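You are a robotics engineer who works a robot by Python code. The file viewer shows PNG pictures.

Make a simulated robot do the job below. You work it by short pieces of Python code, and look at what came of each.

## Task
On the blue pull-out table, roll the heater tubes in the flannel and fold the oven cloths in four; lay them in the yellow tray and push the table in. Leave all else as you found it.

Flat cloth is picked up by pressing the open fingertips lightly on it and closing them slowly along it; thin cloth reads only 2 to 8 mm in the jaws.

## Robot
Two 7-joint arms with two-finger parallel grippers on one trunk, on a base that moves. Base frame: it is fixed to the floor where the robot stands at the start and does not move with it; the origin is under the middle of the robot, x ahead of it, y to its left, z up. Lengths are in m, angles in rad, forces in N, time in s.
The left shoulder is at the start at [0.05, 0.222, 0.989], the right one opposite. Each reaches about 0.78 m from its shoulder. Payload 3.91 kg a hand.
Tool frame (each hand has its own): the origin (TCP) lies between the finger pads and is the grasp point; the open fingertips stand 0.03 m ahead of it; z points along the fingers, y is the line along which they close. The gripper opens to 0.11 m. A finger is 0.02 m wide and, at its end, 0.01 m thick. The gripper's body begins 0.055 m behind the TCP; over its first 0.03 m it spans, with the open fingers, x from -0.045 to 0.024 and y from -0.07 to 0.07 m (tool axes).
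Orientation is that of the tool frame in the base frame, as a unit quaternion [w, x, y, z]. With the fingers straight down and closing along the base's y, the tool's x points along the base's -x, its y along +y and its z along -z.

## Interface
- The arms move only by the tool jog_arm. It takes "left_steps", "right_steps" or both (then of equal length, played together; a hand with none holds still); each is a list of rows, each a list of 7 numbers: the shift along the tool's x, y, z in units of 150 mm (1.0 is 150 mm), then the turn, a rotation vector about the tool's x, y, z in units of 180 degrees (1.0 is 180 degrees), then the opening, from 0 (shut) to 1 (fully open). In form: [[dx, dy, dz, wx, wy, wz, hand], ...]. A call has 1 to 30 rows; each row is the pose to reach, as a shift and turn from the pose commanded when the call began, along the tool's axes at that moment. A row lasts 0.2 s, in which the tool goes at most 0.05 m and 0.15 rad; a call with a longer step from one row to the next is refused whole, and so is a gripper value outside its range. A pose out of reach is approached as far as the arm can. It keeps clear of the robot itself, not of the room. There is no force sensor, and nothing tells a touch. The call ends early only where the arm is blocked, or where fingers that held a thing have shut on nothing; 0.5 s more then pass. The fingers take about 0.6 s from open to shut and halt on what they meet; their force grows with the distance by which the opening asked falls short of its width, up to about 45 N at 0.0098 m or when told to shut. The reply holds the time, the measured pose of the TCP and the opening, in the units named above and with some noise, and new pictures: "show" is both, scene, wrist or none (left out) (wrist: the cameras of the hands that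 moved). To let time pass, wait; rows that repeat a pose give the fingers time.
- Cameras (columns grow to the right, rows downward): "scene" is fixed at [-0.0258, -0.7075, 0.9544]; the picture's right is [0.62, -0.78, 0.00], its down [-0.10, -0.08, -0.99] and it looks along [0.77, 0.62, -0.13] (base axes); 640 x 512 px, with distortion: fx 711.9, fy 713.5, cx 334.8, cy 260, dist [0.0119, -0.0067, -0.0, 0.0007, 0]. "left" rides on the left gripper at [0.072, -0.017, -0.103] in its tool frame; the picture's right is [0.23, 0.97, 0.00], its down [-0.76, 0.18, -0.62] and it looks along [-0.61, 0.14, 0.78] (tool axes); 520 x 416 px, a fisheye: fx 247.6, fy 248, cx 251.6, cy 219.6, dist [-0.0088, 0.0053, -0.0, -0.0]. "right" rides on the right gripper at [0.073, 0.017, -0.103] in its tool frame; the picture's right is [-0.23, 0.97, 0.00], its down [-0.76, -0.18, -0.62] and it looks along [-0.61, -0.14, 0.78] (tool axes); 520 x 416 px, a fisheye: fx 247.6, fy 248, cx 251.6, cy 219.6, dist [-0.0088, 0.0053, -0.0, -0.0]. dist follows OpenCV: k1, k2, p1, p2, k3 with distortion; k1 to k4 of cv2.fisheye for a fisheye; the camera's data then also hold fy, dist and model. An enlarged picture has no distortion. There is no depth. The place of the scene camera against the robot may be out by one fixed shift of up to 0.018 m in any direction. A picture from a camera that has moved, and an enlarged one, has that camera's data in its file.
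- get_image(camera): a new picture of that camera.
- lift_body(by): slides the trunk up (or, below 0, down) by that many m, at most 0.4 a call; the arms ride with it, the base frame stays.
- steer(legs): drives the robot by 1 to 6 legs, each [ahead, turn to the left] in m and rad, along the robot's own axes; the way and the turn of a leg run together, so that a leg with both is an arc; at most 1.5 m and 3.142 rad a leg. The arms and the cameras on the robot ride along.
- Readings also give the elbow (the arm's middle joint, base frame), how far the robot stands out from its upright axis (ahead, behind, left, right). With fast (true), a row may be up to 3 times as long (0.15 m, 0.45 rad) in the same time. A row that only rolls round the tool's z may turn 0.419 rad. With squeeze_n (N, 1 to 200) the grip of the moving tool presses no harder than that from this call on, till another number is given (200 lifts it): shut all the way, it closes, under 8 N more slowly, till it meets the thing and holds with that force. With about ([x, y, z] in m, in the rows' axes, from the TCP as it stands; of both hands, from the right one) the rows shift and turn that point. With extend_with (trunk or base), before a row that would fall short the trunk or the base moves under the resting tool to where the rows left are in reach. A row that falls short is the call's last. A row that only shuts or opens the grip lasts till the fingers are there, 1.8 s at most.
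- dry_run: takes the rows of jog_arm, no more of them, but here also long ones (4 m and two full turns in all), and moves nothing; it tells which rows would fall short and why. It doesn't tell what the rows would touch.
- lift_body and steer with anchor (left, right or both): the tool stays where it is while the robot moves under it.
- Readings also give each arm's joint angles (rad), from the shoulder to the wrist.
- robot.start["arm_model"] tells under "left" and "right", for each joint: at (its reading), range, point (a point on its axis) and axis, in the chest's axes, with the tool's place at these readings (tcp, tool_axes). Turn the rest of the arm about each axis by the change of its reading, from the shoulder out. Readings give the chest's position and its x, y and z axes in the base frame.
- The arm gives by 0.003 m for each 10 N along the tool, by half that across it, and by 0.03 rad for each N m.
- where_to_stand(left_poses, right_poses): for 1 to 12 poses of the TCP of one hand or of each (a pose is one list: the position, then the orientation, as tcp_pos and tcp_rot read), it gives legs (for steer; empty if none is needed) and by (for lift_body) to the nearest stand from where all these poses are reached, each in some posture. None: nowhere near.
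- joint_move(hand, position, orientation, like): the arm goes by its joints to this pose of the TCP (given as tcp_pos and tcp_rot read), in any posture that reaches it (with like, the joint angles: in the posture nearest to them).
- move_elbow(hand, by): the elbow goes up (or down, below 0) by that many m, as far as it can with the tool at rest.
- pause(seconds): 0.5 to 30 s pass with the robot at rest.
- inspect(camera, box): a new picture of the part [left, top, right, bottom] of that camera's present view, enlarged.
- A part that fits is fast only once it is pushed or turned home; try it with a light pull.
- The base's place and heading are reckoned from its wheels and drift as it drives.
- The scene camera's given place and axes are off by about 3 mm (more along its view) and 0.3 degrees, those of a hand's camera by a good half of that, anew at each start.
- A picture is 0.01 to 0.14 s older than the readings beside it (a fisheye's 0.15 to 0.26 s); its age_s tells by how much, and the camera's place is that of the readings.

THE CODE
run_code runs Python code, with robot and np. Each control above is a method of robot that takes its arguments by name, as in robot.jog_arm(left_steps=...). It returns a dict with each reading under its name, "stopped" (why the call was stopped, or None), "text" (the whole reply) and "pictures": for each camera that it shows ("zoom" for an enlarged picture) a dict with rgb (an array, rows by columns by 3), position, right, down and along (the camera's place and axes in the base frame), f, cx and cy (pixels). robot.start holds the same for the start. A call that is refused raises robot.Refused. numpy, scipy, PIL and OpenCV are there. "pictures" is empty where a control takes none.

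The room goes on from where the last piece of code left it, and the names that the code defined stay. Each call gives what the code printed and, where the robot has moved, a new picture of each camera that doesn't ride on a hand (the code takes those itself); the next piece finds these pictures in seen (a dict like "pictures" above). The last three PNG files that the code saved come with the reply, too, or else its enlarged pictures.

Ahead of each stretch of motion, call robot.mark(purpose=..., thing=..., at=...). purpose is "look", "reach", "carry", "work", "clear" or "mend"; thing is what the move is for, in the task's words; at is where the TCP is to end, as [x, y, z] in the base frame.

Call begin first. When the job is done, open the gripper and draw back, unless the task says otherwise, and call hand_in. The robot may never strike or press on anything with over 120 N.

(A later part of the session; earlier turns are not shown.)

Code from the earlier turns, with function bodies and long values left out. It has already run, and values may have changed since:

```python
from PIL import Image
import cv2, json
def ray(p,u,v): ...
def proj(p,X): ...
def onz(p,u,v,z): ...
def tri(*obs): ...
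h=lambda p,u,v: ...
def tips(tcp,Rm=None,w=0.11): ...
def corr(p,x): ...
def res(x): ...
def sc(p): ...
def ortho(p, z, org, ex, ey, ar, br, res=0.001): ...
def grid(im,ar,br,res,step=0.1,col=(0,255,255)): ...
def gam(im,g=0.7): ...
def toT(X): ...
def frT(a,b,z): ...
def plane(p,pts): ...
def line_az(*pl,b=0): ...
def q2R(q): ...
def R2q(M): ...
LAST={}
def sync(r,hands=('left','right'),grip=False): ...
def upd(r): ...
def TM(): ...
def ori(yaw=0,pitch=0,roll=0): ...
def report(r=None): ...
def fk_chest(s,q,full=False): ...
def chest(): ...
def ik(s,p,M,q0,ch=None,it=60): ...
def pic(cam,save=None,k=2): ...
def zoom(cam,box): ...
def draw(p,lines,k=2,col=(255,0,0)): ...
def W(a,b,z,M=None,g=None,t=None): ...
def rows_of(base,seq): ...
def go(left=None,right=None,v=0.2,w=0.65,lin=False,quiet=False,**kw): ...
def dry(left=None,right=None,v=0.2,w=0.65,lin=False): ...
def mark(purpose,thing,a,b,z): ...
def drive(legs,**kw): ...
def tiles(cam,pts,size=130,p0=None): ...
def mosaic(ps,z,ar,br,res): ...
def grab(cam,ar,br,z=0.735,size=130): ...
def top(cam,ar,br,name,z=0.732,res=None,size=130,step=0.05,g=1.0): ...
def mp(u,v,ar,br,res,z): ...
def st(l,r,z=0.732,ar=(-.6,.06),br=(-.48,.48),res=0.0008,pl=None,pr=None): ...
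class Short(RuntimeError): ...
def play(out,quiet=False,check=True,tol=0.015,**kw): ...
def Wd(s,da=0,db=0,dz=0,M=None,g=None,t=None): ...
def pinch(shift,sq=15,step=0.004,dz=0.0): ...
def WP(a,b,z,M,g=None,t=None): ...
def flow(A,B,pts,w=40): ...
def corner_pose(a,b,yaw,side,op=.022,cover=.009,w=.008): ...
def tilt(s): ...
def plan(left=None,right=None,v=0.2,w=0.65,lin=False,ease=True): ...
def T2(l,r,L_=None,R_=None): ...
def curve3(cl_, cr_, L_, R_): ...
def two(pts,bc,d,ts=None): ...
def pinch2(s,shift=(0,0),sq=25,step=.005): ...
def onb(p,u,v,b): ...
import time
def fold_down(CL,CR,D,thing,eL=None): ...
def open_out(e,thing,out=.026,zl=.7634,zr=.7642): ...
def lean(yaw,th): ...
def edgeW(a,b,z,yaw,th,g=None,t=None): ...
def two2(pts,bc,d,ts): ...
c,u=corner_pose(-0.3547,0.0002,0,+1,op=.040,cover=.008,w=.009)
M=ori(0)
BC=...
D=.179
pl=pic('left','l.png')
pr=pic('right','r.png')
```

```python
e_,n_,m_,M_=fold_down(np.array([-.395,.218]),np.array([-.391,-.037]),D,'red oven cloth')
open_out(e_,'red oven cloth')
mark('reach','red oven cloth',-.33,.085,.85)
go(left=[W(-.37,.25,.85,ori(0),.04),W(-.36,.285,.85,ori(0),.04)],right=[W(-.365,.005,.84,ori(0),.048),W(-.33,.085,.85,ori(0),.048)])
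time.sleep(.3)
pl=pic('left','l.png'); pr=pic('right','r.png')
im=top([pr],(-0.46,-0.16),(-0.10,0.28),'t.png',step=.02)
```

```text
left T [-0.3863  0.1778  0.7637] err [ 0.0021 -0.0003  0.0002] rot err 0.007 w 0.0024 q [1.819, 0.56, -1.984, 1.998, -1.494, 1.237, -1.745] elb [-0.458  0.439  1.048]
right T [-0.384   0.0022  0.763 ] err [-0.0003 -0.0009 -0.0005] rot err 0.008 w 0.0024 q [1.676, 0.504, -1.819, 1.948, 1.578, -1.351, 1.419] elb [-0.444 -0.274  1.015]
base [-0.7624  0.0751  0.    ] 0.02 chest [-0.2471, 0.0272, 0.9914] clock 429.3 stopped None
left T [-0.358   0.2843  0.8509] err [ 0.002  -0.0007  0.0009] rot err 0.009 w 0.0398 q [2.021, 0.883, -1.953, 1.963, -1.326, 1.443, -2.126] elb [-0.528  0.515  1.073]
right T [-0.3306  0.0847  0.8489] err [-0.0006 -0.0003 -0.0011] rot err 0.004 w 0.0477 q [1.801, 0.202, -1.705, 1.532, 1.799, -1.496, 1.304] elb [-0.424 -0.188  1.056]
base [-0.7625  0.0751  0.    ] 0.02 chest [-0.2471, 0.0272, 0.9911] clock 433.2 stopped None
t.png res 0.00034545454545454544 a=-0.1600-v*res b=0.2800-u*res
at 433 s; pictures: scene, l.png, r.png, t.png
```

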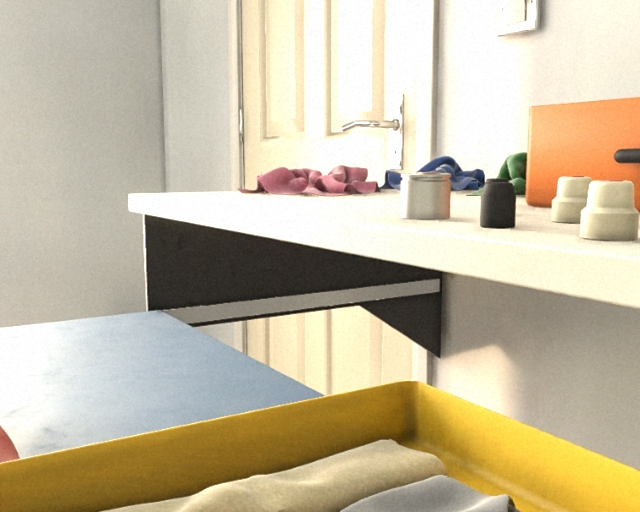

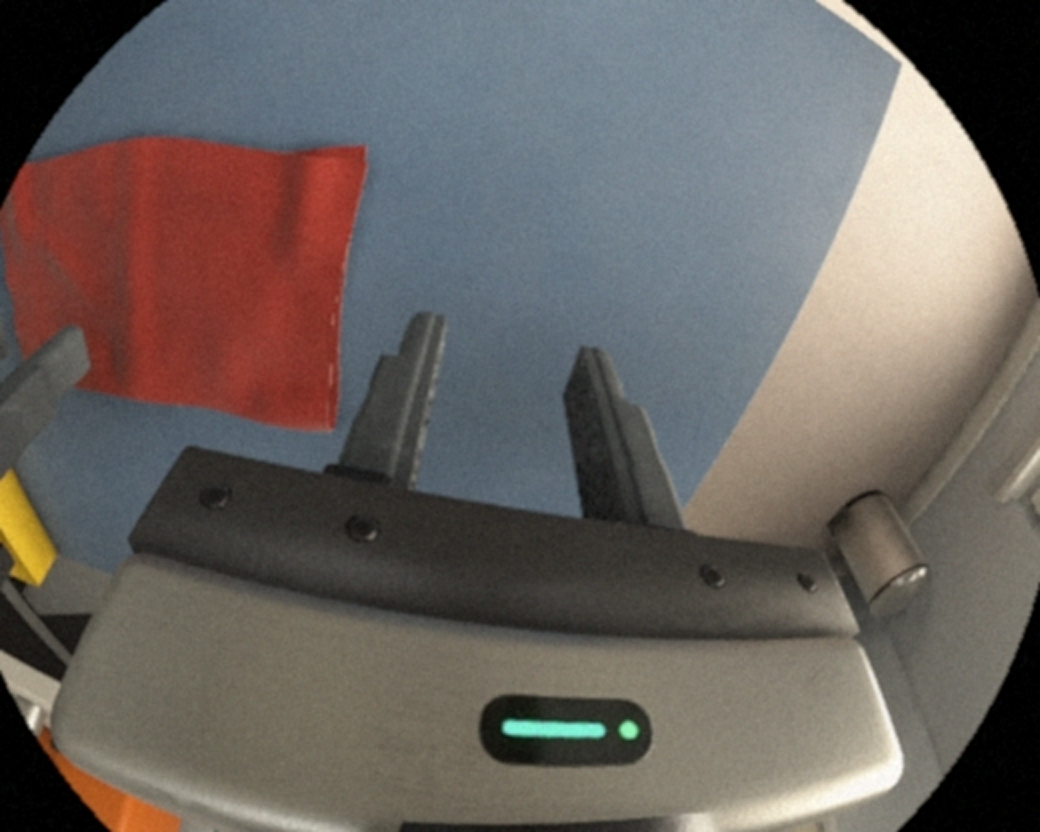

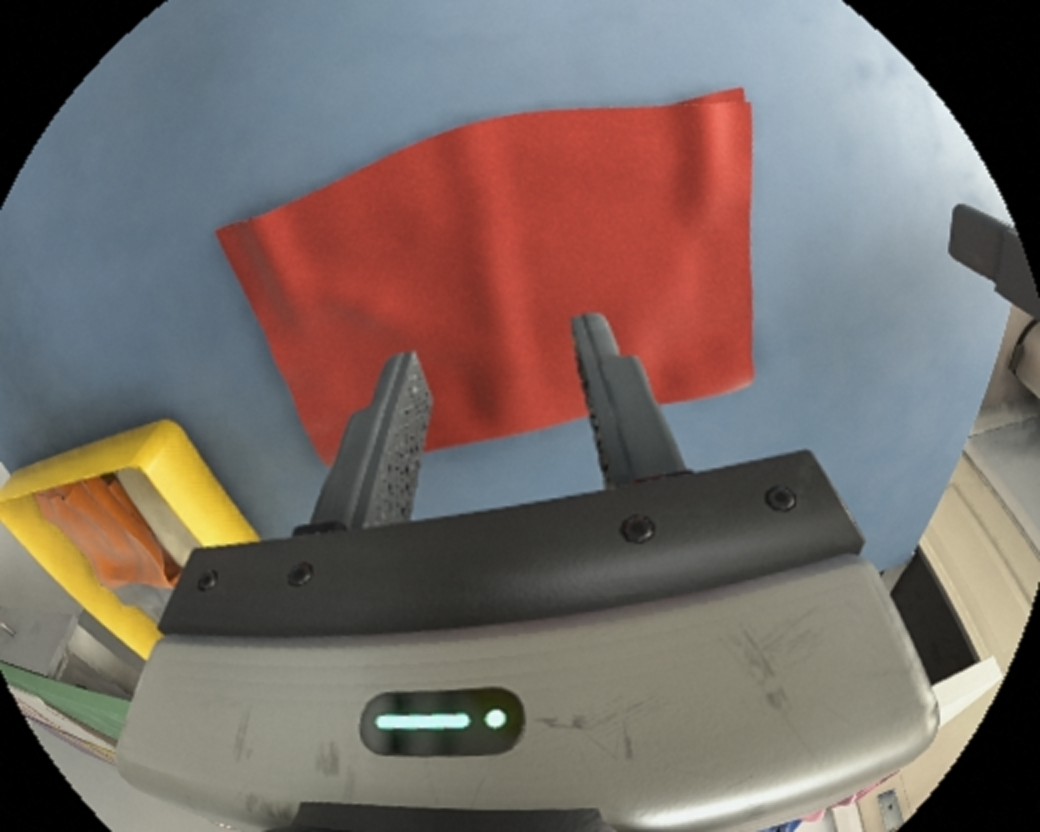

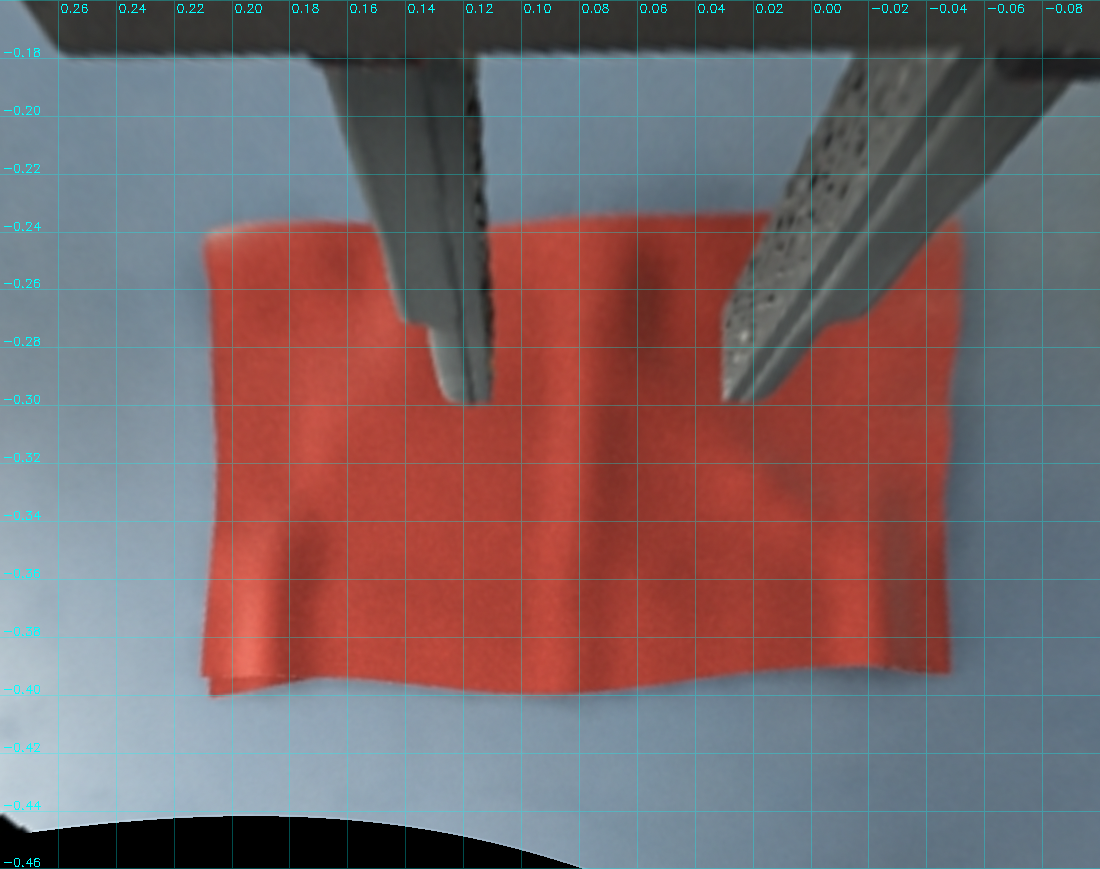

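```python
M=ori(0); cc=np.array([-.328,.081])
mark('reach','red oven cloth',cc[0],cc[1],.760)
go(right=[W(cc[0],cc[1],.785,M,.050,t=.6),W(cc[0],cc[1],.7595,M,.050,t=.4)],quiet=True)
mark('work','red oven cloth',cc[0],cc[1],.760)
pinch2('right',sq=35,step=.0065)
time.sleep(.5)
pr=pic('right','r.png')
zr=zoom('right',[165,50,355,260]); Image.fromarray(cv2.resize(zr['rgb'],None,fx=2,fy=2,interpolation=cv2.INTER_CUBIC)).save('b.png')
zl=zoom('left',[0,20,190,220]); Image.fromarray(cv2.resize(zl['rgb'],None,fx=2,fy=2,interpolation=cv2.INTER_CUBIC)).save('a.png')
```

```text
right width 0.0031 z 0.7625 clock 443.0
at 443 s; pictures: scene, r.png, b.png, a.png
```

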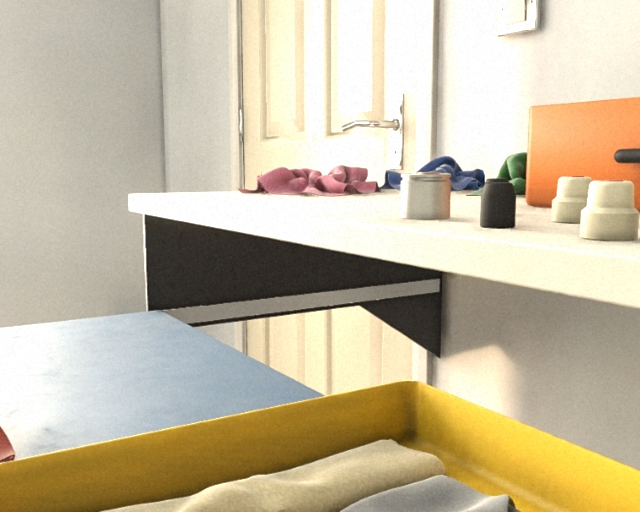

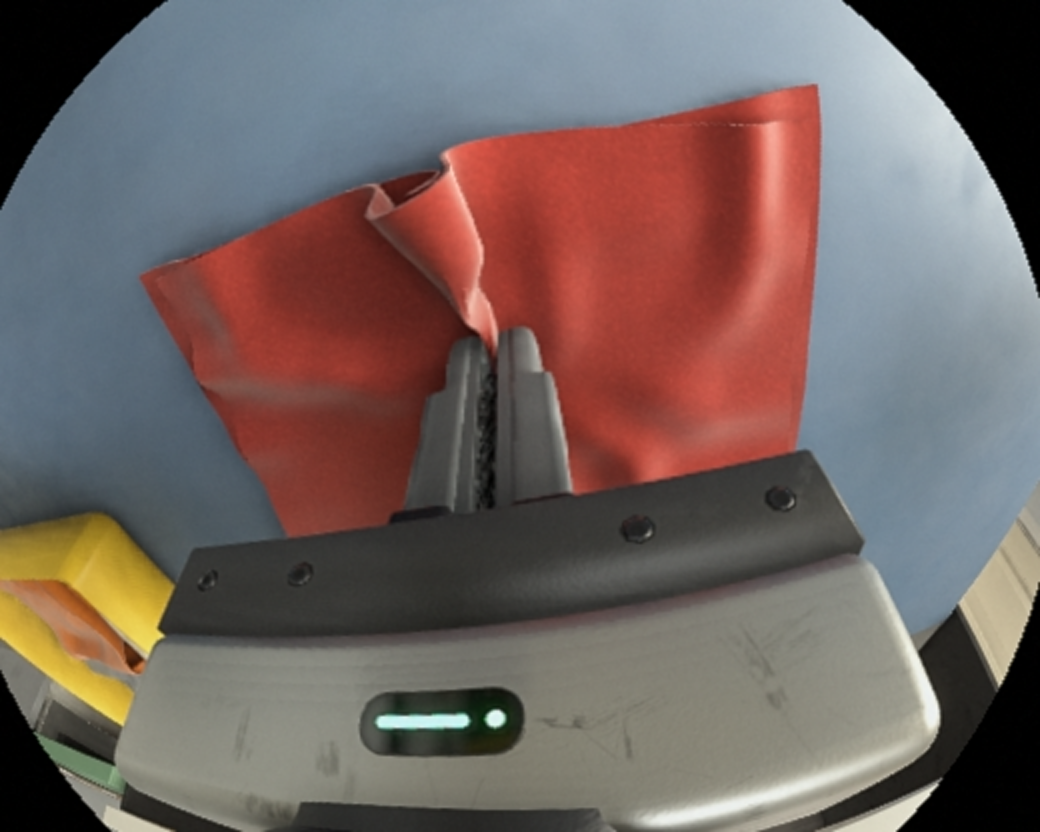

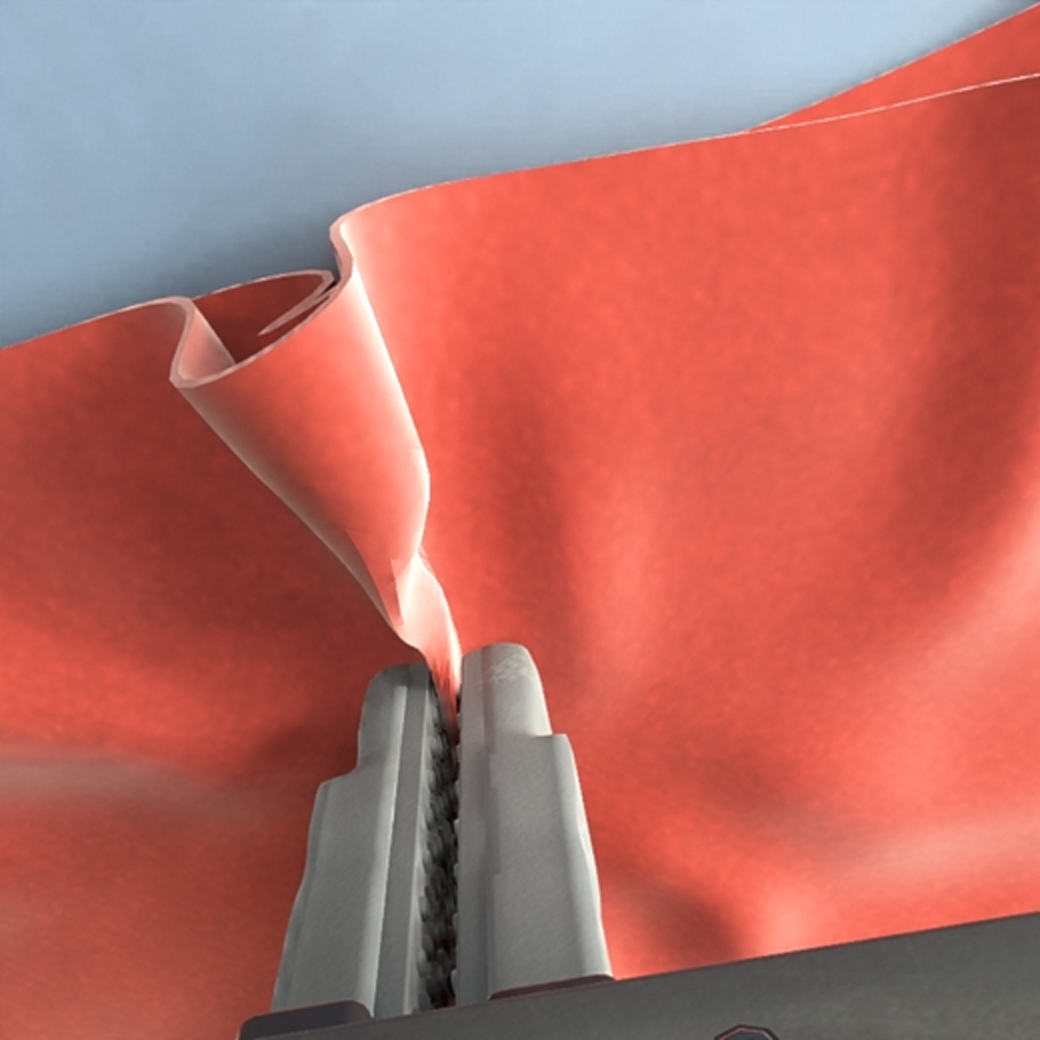

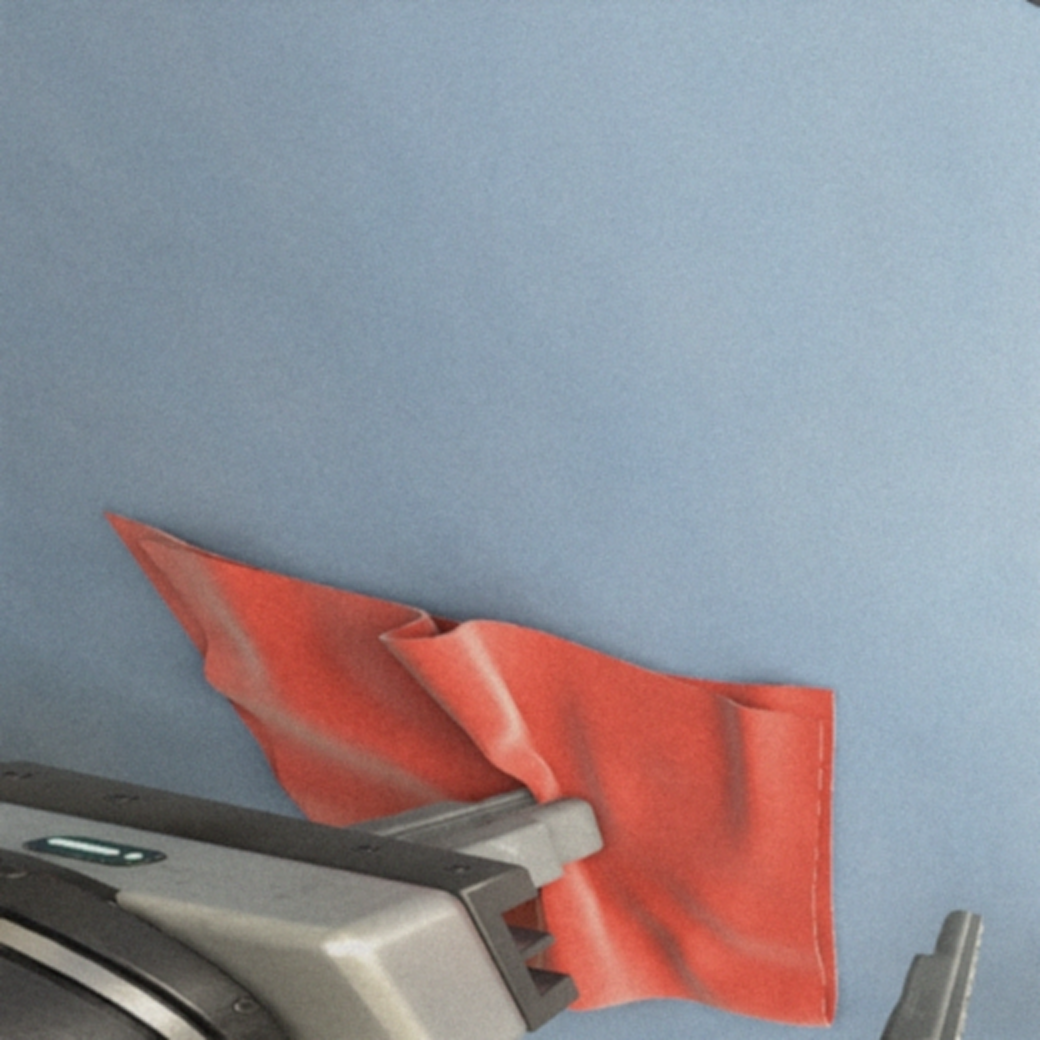

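```python
mark('carry','red oven cloth',cc[0],cc[1],.83)
go(right=[W(cc[0],cc[1],.83,M,0,t=1.2)],squeeze_n=35)
time.sleep(.4)
pr=pic('right','r.png')
zl=zoom('left',[0,20,190,220]); Image.fromarray(cv2.resize(zl['rgb'],None,fx=2,fy=2,interpolation=cv2.INTER_CUBIC)).save('a.png')
```

```text
left T [-0.3583  0.2841  0.8511] err [ 0.0017 -0.0009  0.0011] rot err 0.009 w 0.0398 q [2.021, 0.883, -1.953, 1.965, -1.326, 1.443, -2.124] elb [-0.528  0.515  1.073]
right T [-0.3284  0.0803  0.8293] err [-0.0004 -0.0007 -0.0007] rot err 0.002 w 0.0031 q [1.758, 0.216, -1.716, 1.541, 1.759, -1.475, 1.306] elb [-0.422 -0.191  1.043]
base [-0.7625  0.0751  0.    ] 0.02 chest [-0.2471, 0.0272, 0.9913] clock 444.6 stopped None
at 445 s; pictures: scene, r.png, a.png
```

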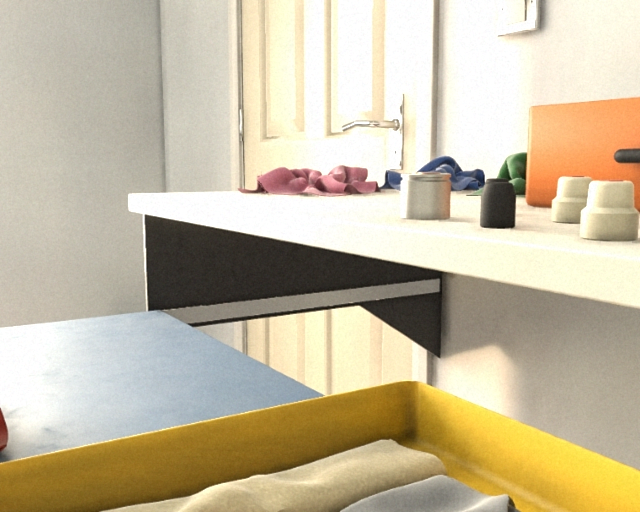

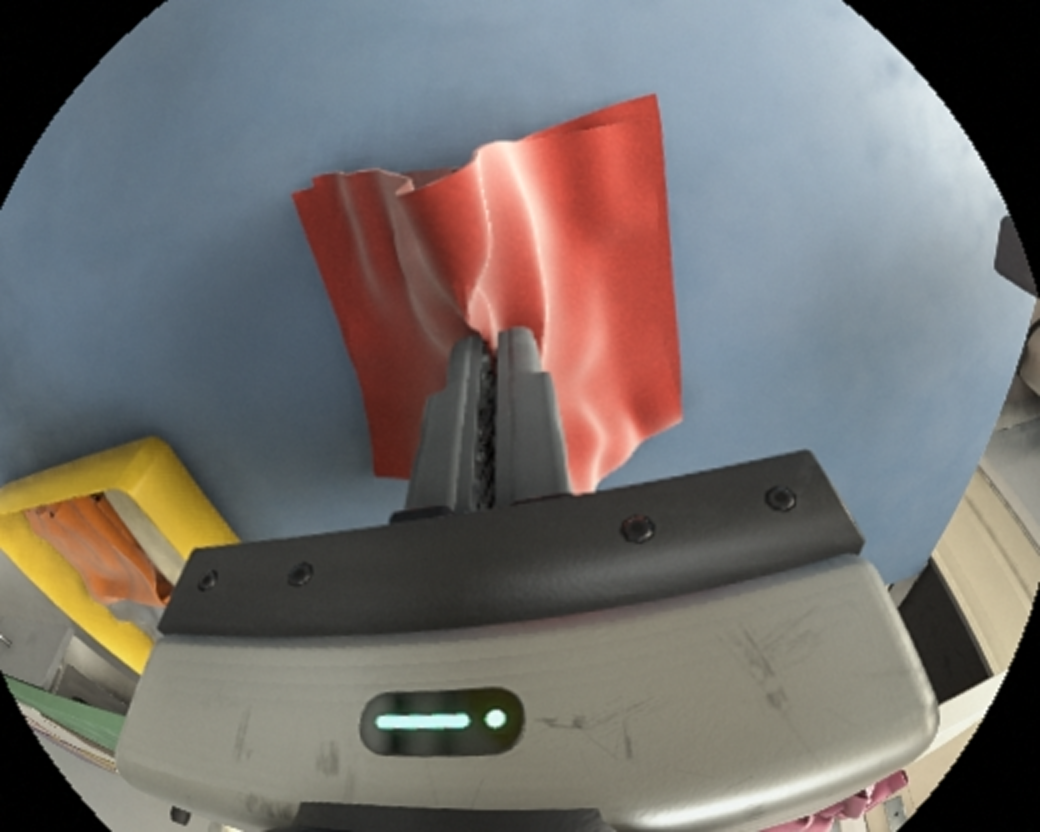

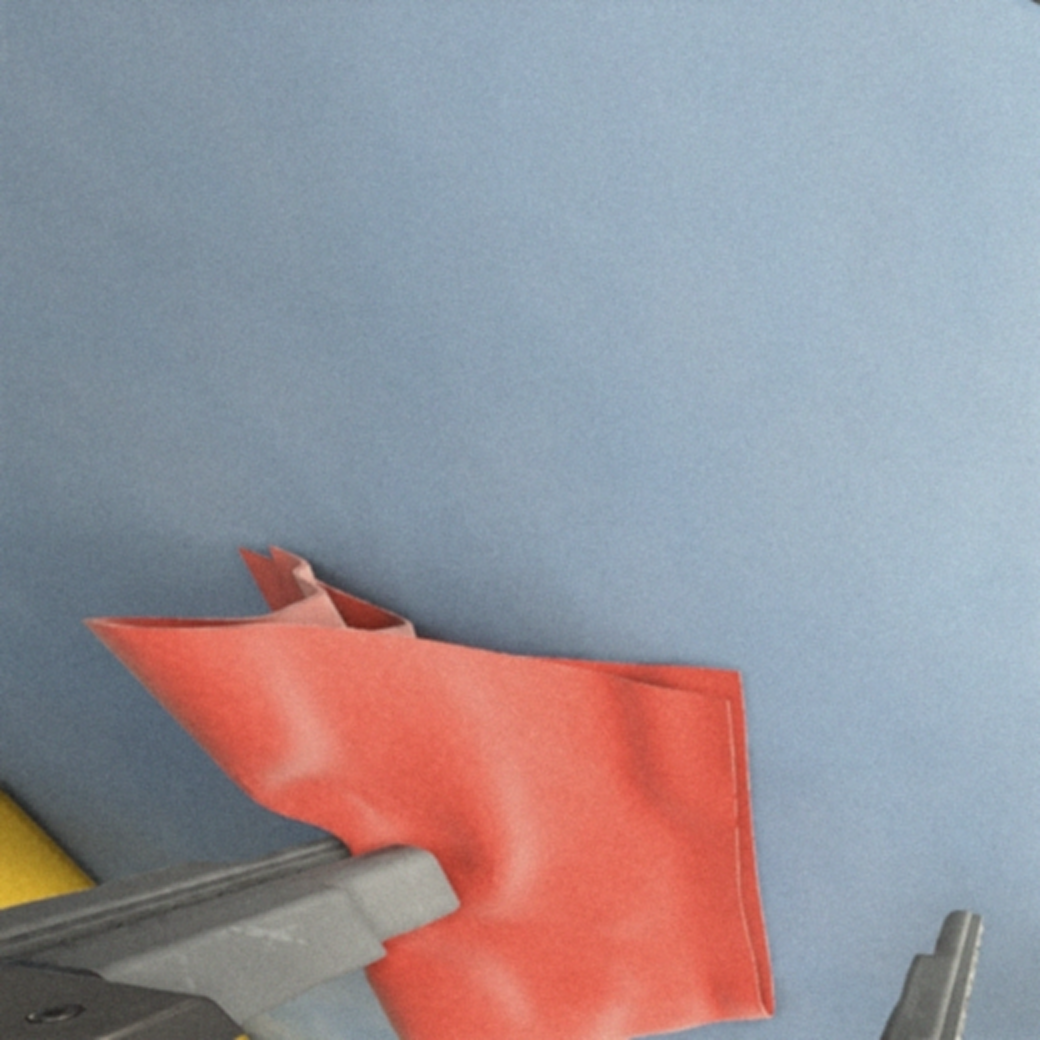

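```python
zr=zoom('right',[140,40,300,200]); Image.fromarray(cv2.resize(zr['rgb'],None,fx=2,fy=2,interpolation=cv2.INTER_CUBIC)).save('b.png')
print('outer ridge',T2((88,622),(398,195),zl,pr),'lower L',T2((741,672),(656,95),zl,pr),'lower R',T2((240,548),(292,195),zl,pr))
print('inner valley on table',toT(onz(*h(zl,405,625),.733)))
```

```text
outer ridge (array([-0.3879,  0.0693,  0.8185]), 0.0003) lower L (array([-0.3974,  0.1585,  0.7247]), 0.0006) lower R (array([-0.3929,  0.0008,  0.7246]), 0.001)
inner valley on table [-0.3857  0.0511  0.733 ]
at 445 s; pictures: b.png
```

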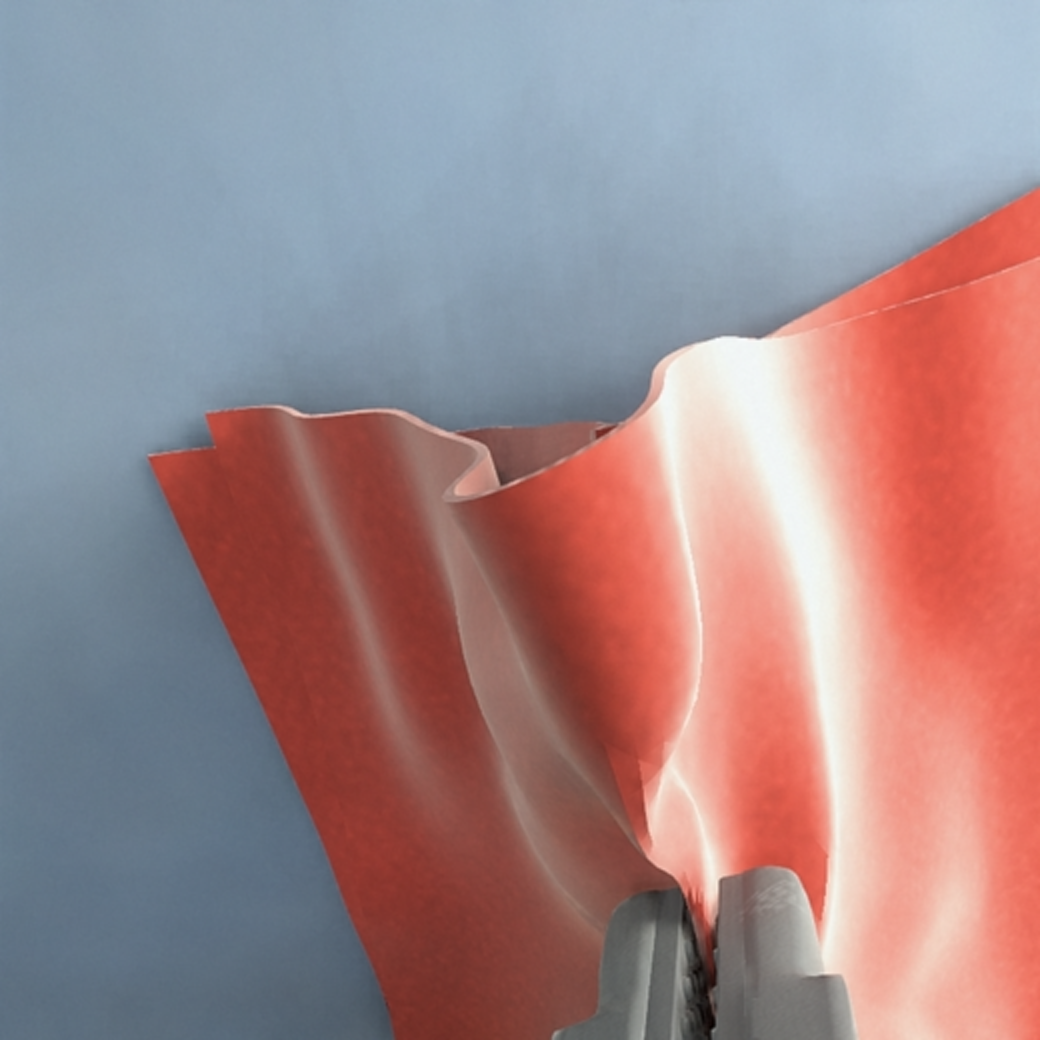

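```python
print('inner fold',T2((405,625),(595,428),zl,zr))
mark('carry','red oven cloth',cc[0],cc[1],.858)
go(right=[W(cc[0]-.002,cc[1],.858,M,0,t=.6)],squeeze_n=35,quiet=True)
time.sleep(.4)
pr=pic('right','r.png')
zl=zoom('left',[0,20,190,220]); Image.fromarray(cv2.resize(zl['rgb'],None,fx=2,fy=2,interpolation=cv2.INTER_CUBIC)).save('a.png')
zr=zoom('right',[140,40,300,200]); Image.fromarray(cv2.resize(zr['rgb'],None,fx=2,fy=2,interpolation=cv2.INTER_CUBIC)).save('b.png')
```

```text
inner fold (array([-0.3871,  0.0744,  0.7569]), 0.0035)
at 446 s; pictures: scene, r.png, a.png, b.png
```

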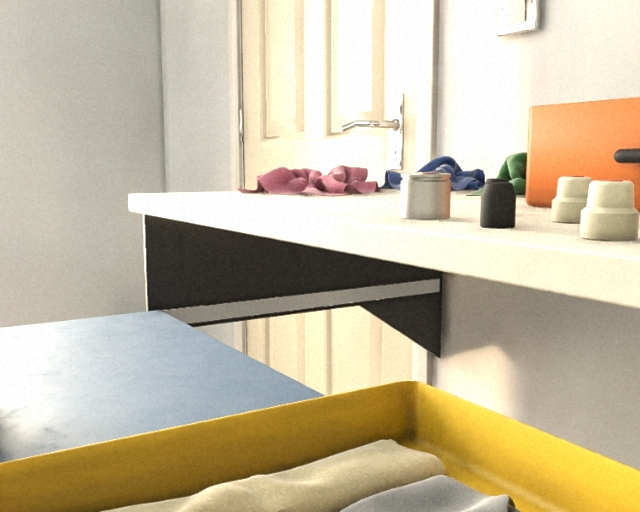

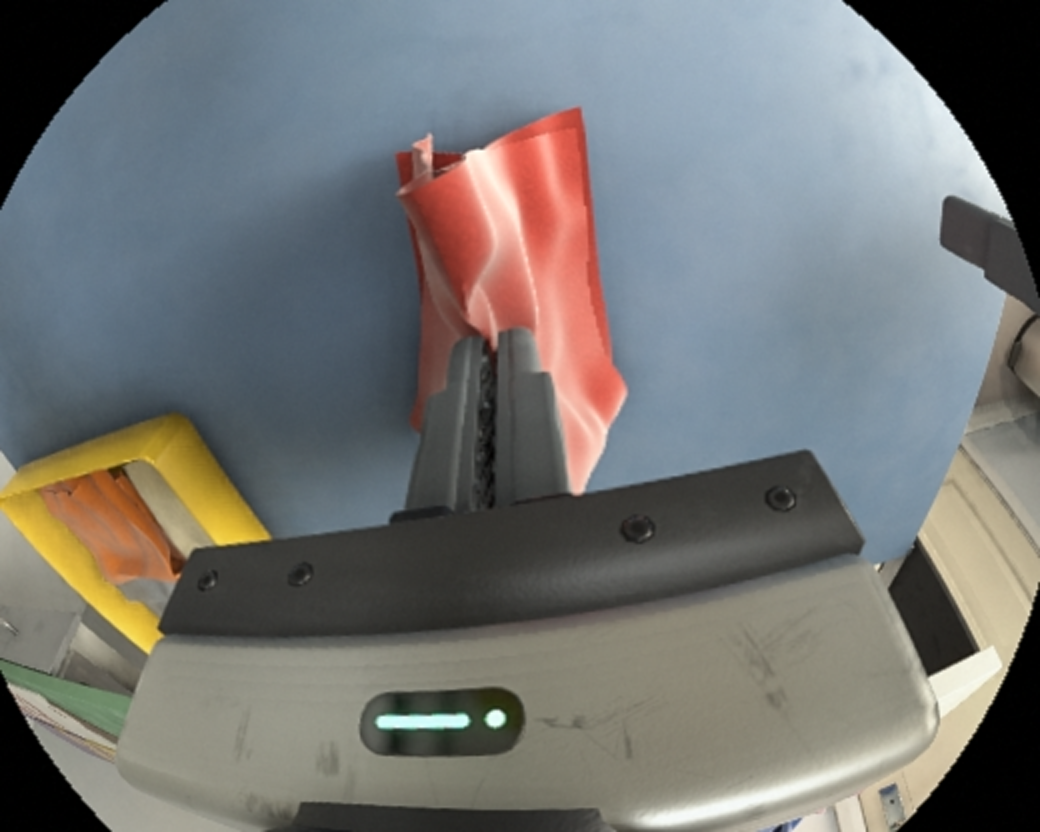

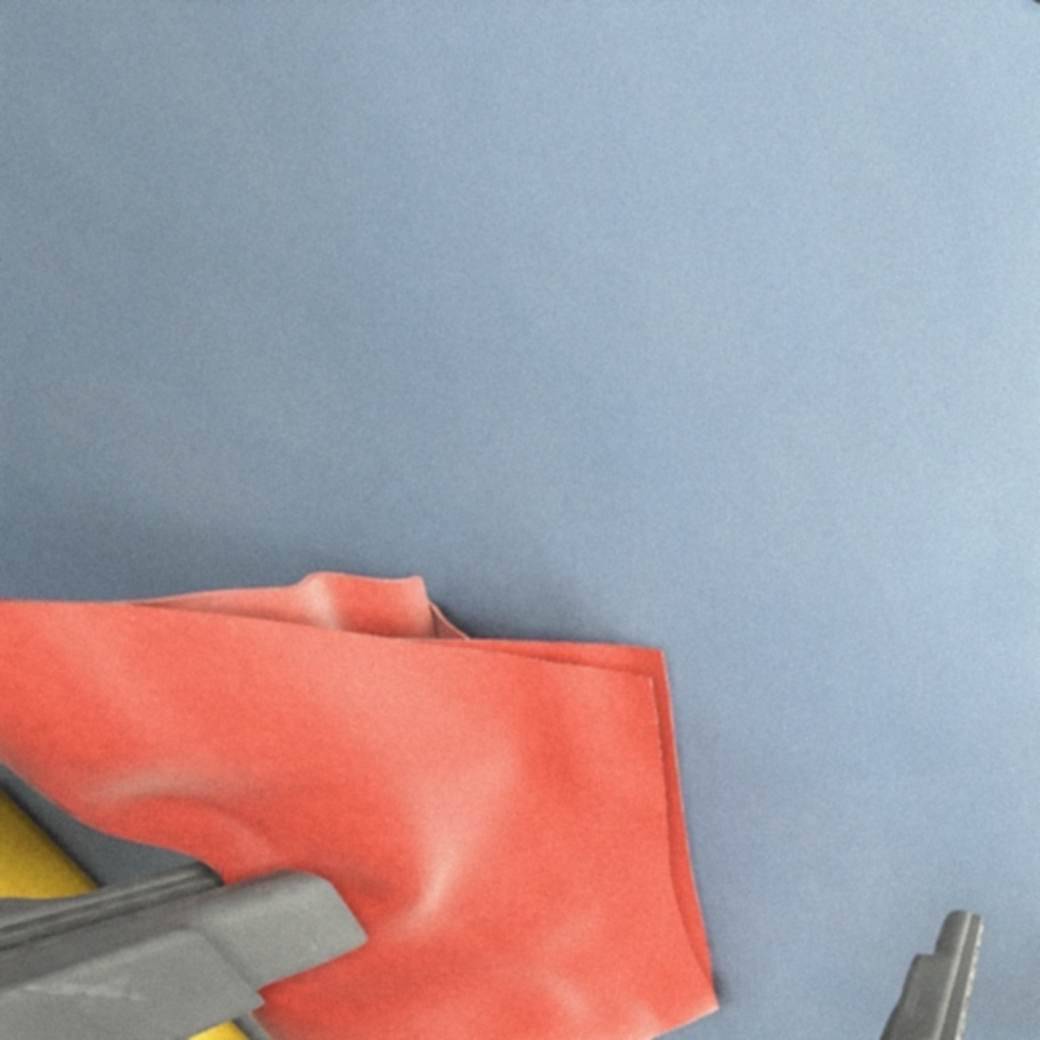

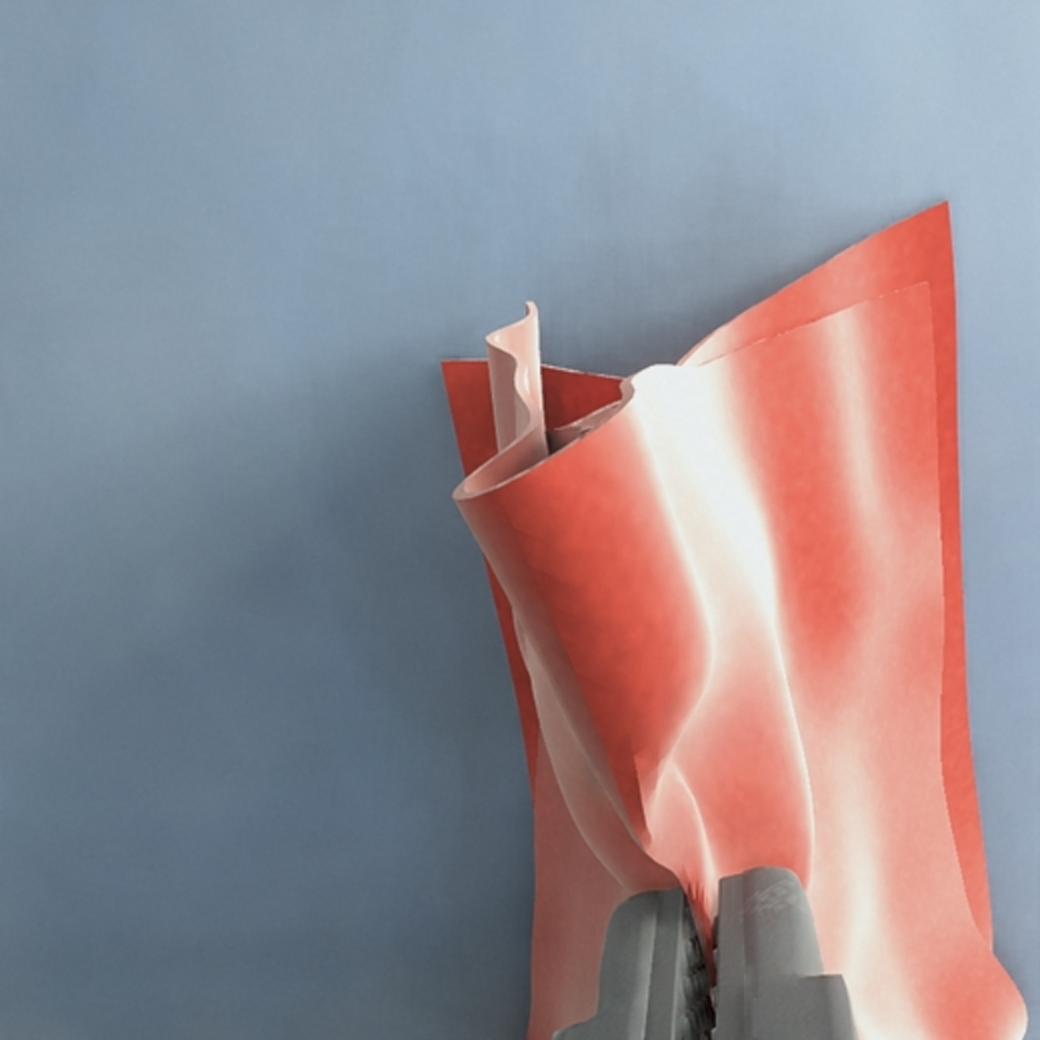

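```python
mark('carry','red oven cloth',-.34,.06,.915)
go(right=[WP(-.338,.07,.885,ori(3),0,t=.8)],squeeze_n=35)
time.sleep(.4)
pr=pic('right','r.png')
zl=zoom('left',[0,20,190,220]); Image.fromarray(cv2.resize(zl['rgb'],None,fx=2,fy=2,interpolation=cv2.INTER_CUBIC)).save('a.png')
zr=zoom('right',[160,40,320,200]); Image.fromarray(cv2.resize(zr['rgb'],None,fx=2,fy=2,interpolation=cv2.INTER_CUBIC)).save('b.png')
```

```text
left T [-0.3583  0.2842  0.8509] err [ 0.0017 -0.0008  0.0009] rot err 0.009 w 0.0398 q [2.021, 0.883, -1.955, 1.965, -1.328, 1.442, -2.124] elb [-0.528  0.515  1.074]
right T [-0.338   0.0695  0.914 ] err [-0.     -0.0005 -0.001 ] rot err 0.003 w 0.0031 q [1.892, 0.253, -1.609, 1.546, 1.88, -1.618, 1.243] elb [-0.434 -0.202  1.084]
base [-0.7624  0.0751  0.    ] 0.02 chest [-0.247, 0.0272, 0.9919] clock 447.3 stopped None
at 448 s; pictures: scene, r.png, a.png, b.png
```

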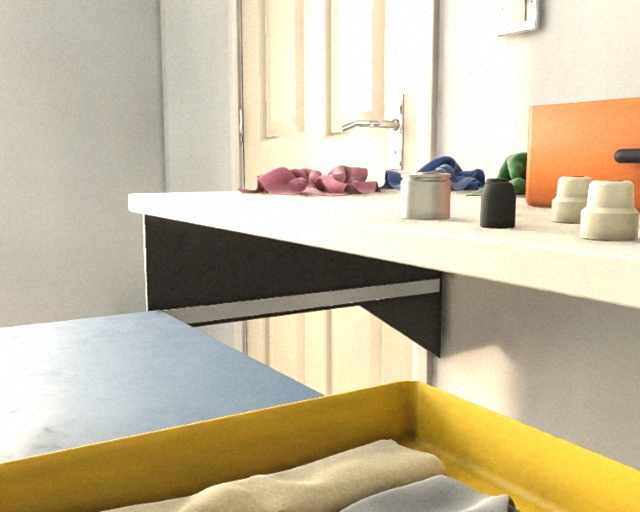

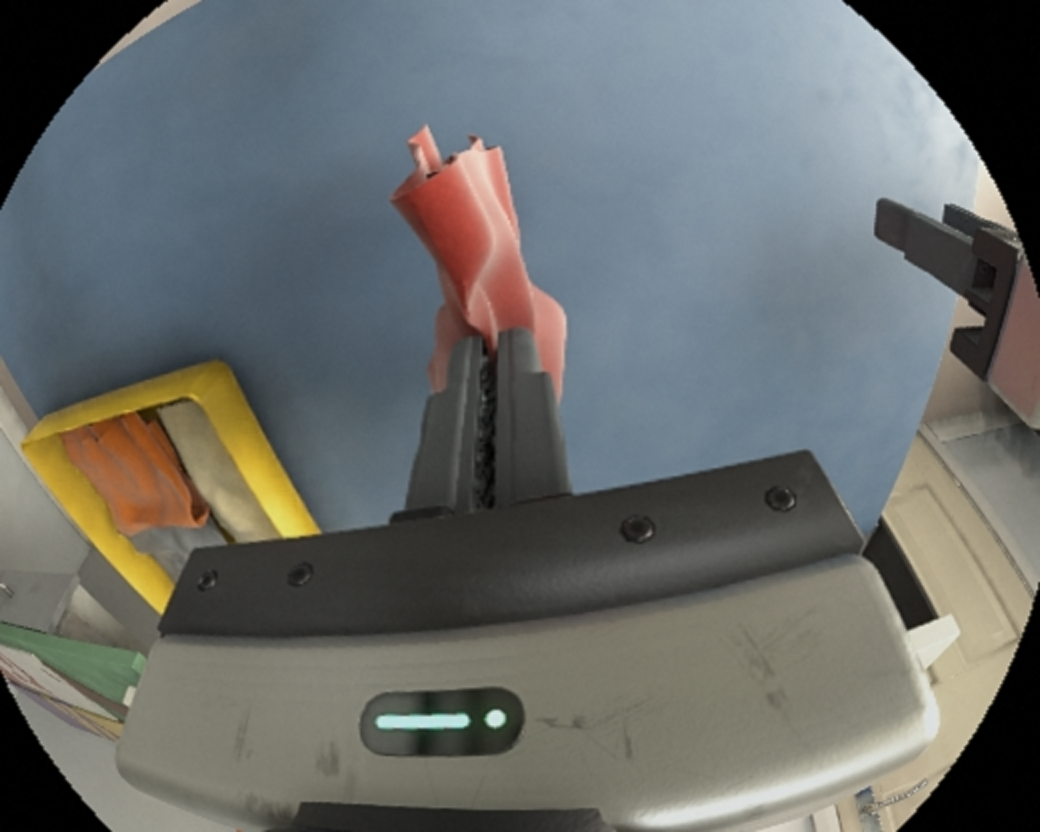

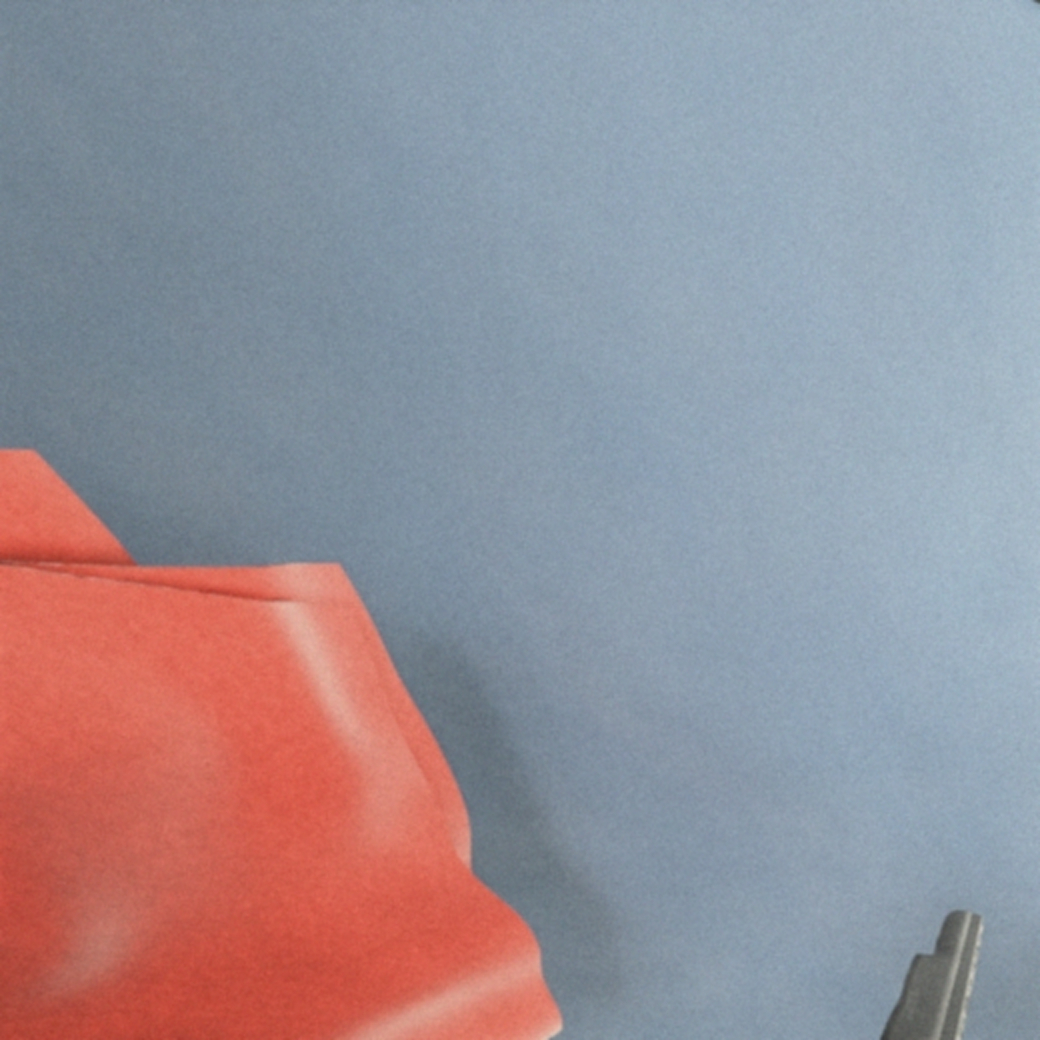

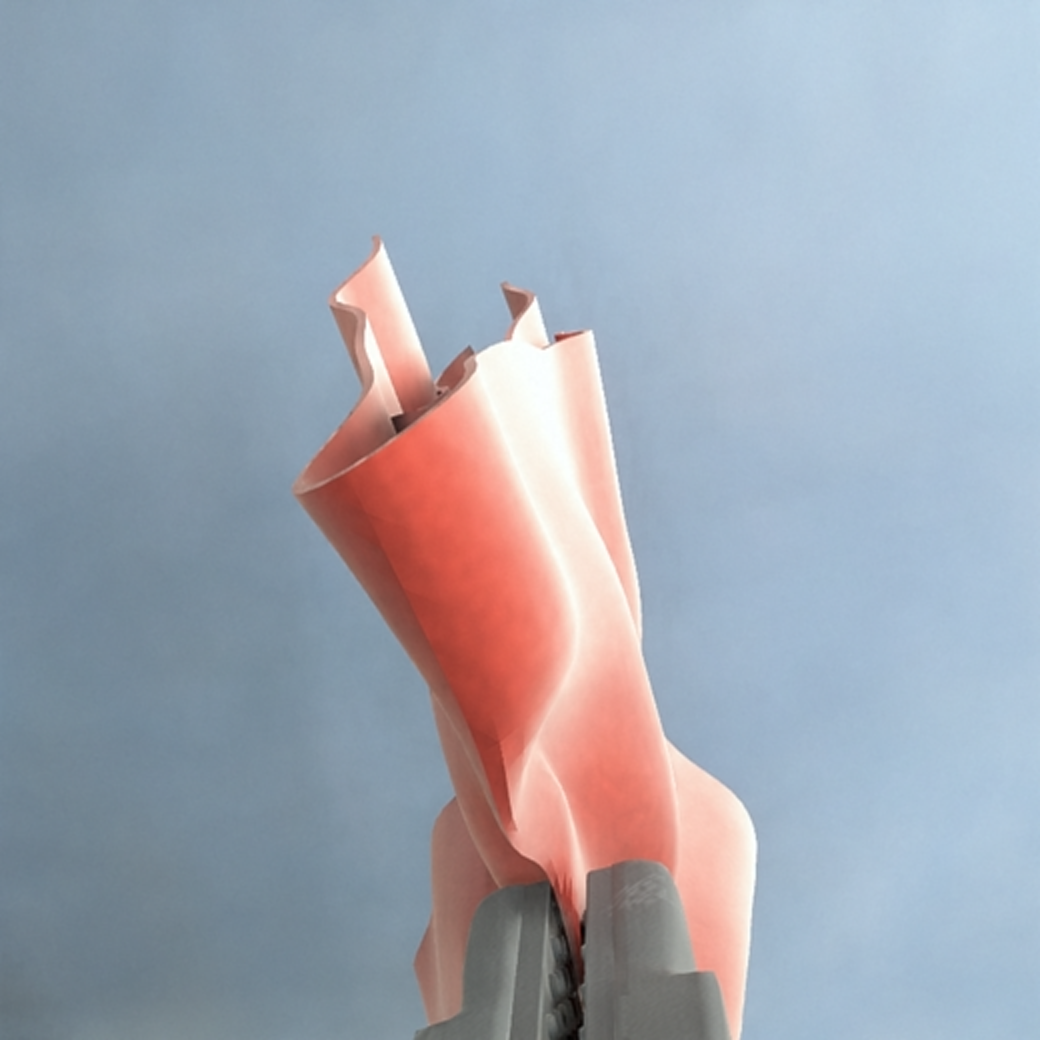

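```python
BT=-.321; M=ori(90)
mark('carry','red oven cloth',-.172,BT,.795)
go(right=[WP(-.36,-.12,.895,ori(45),0,t=1.4),WP(-.365,BT+.012,.884,ori(88),0,t=1.4),WP(-.335,BT,.855,M,0,t=.6),WP(-.28,BT,.83,M,0,t=.6)],squeeze_n=35,quiet=True)
time.sleep(.3)
pr=pic('right','r.png')
zr=zoom('right',[160,20,400,240]); Image.fromarray(cv2.resize(zr['rgb'],None,fx=2,fy=2,interpolation=cv2.INTER_CUBIC)).save('b.png')
```

```text
at 453 s; pictures: scene, r.png, b.png
```

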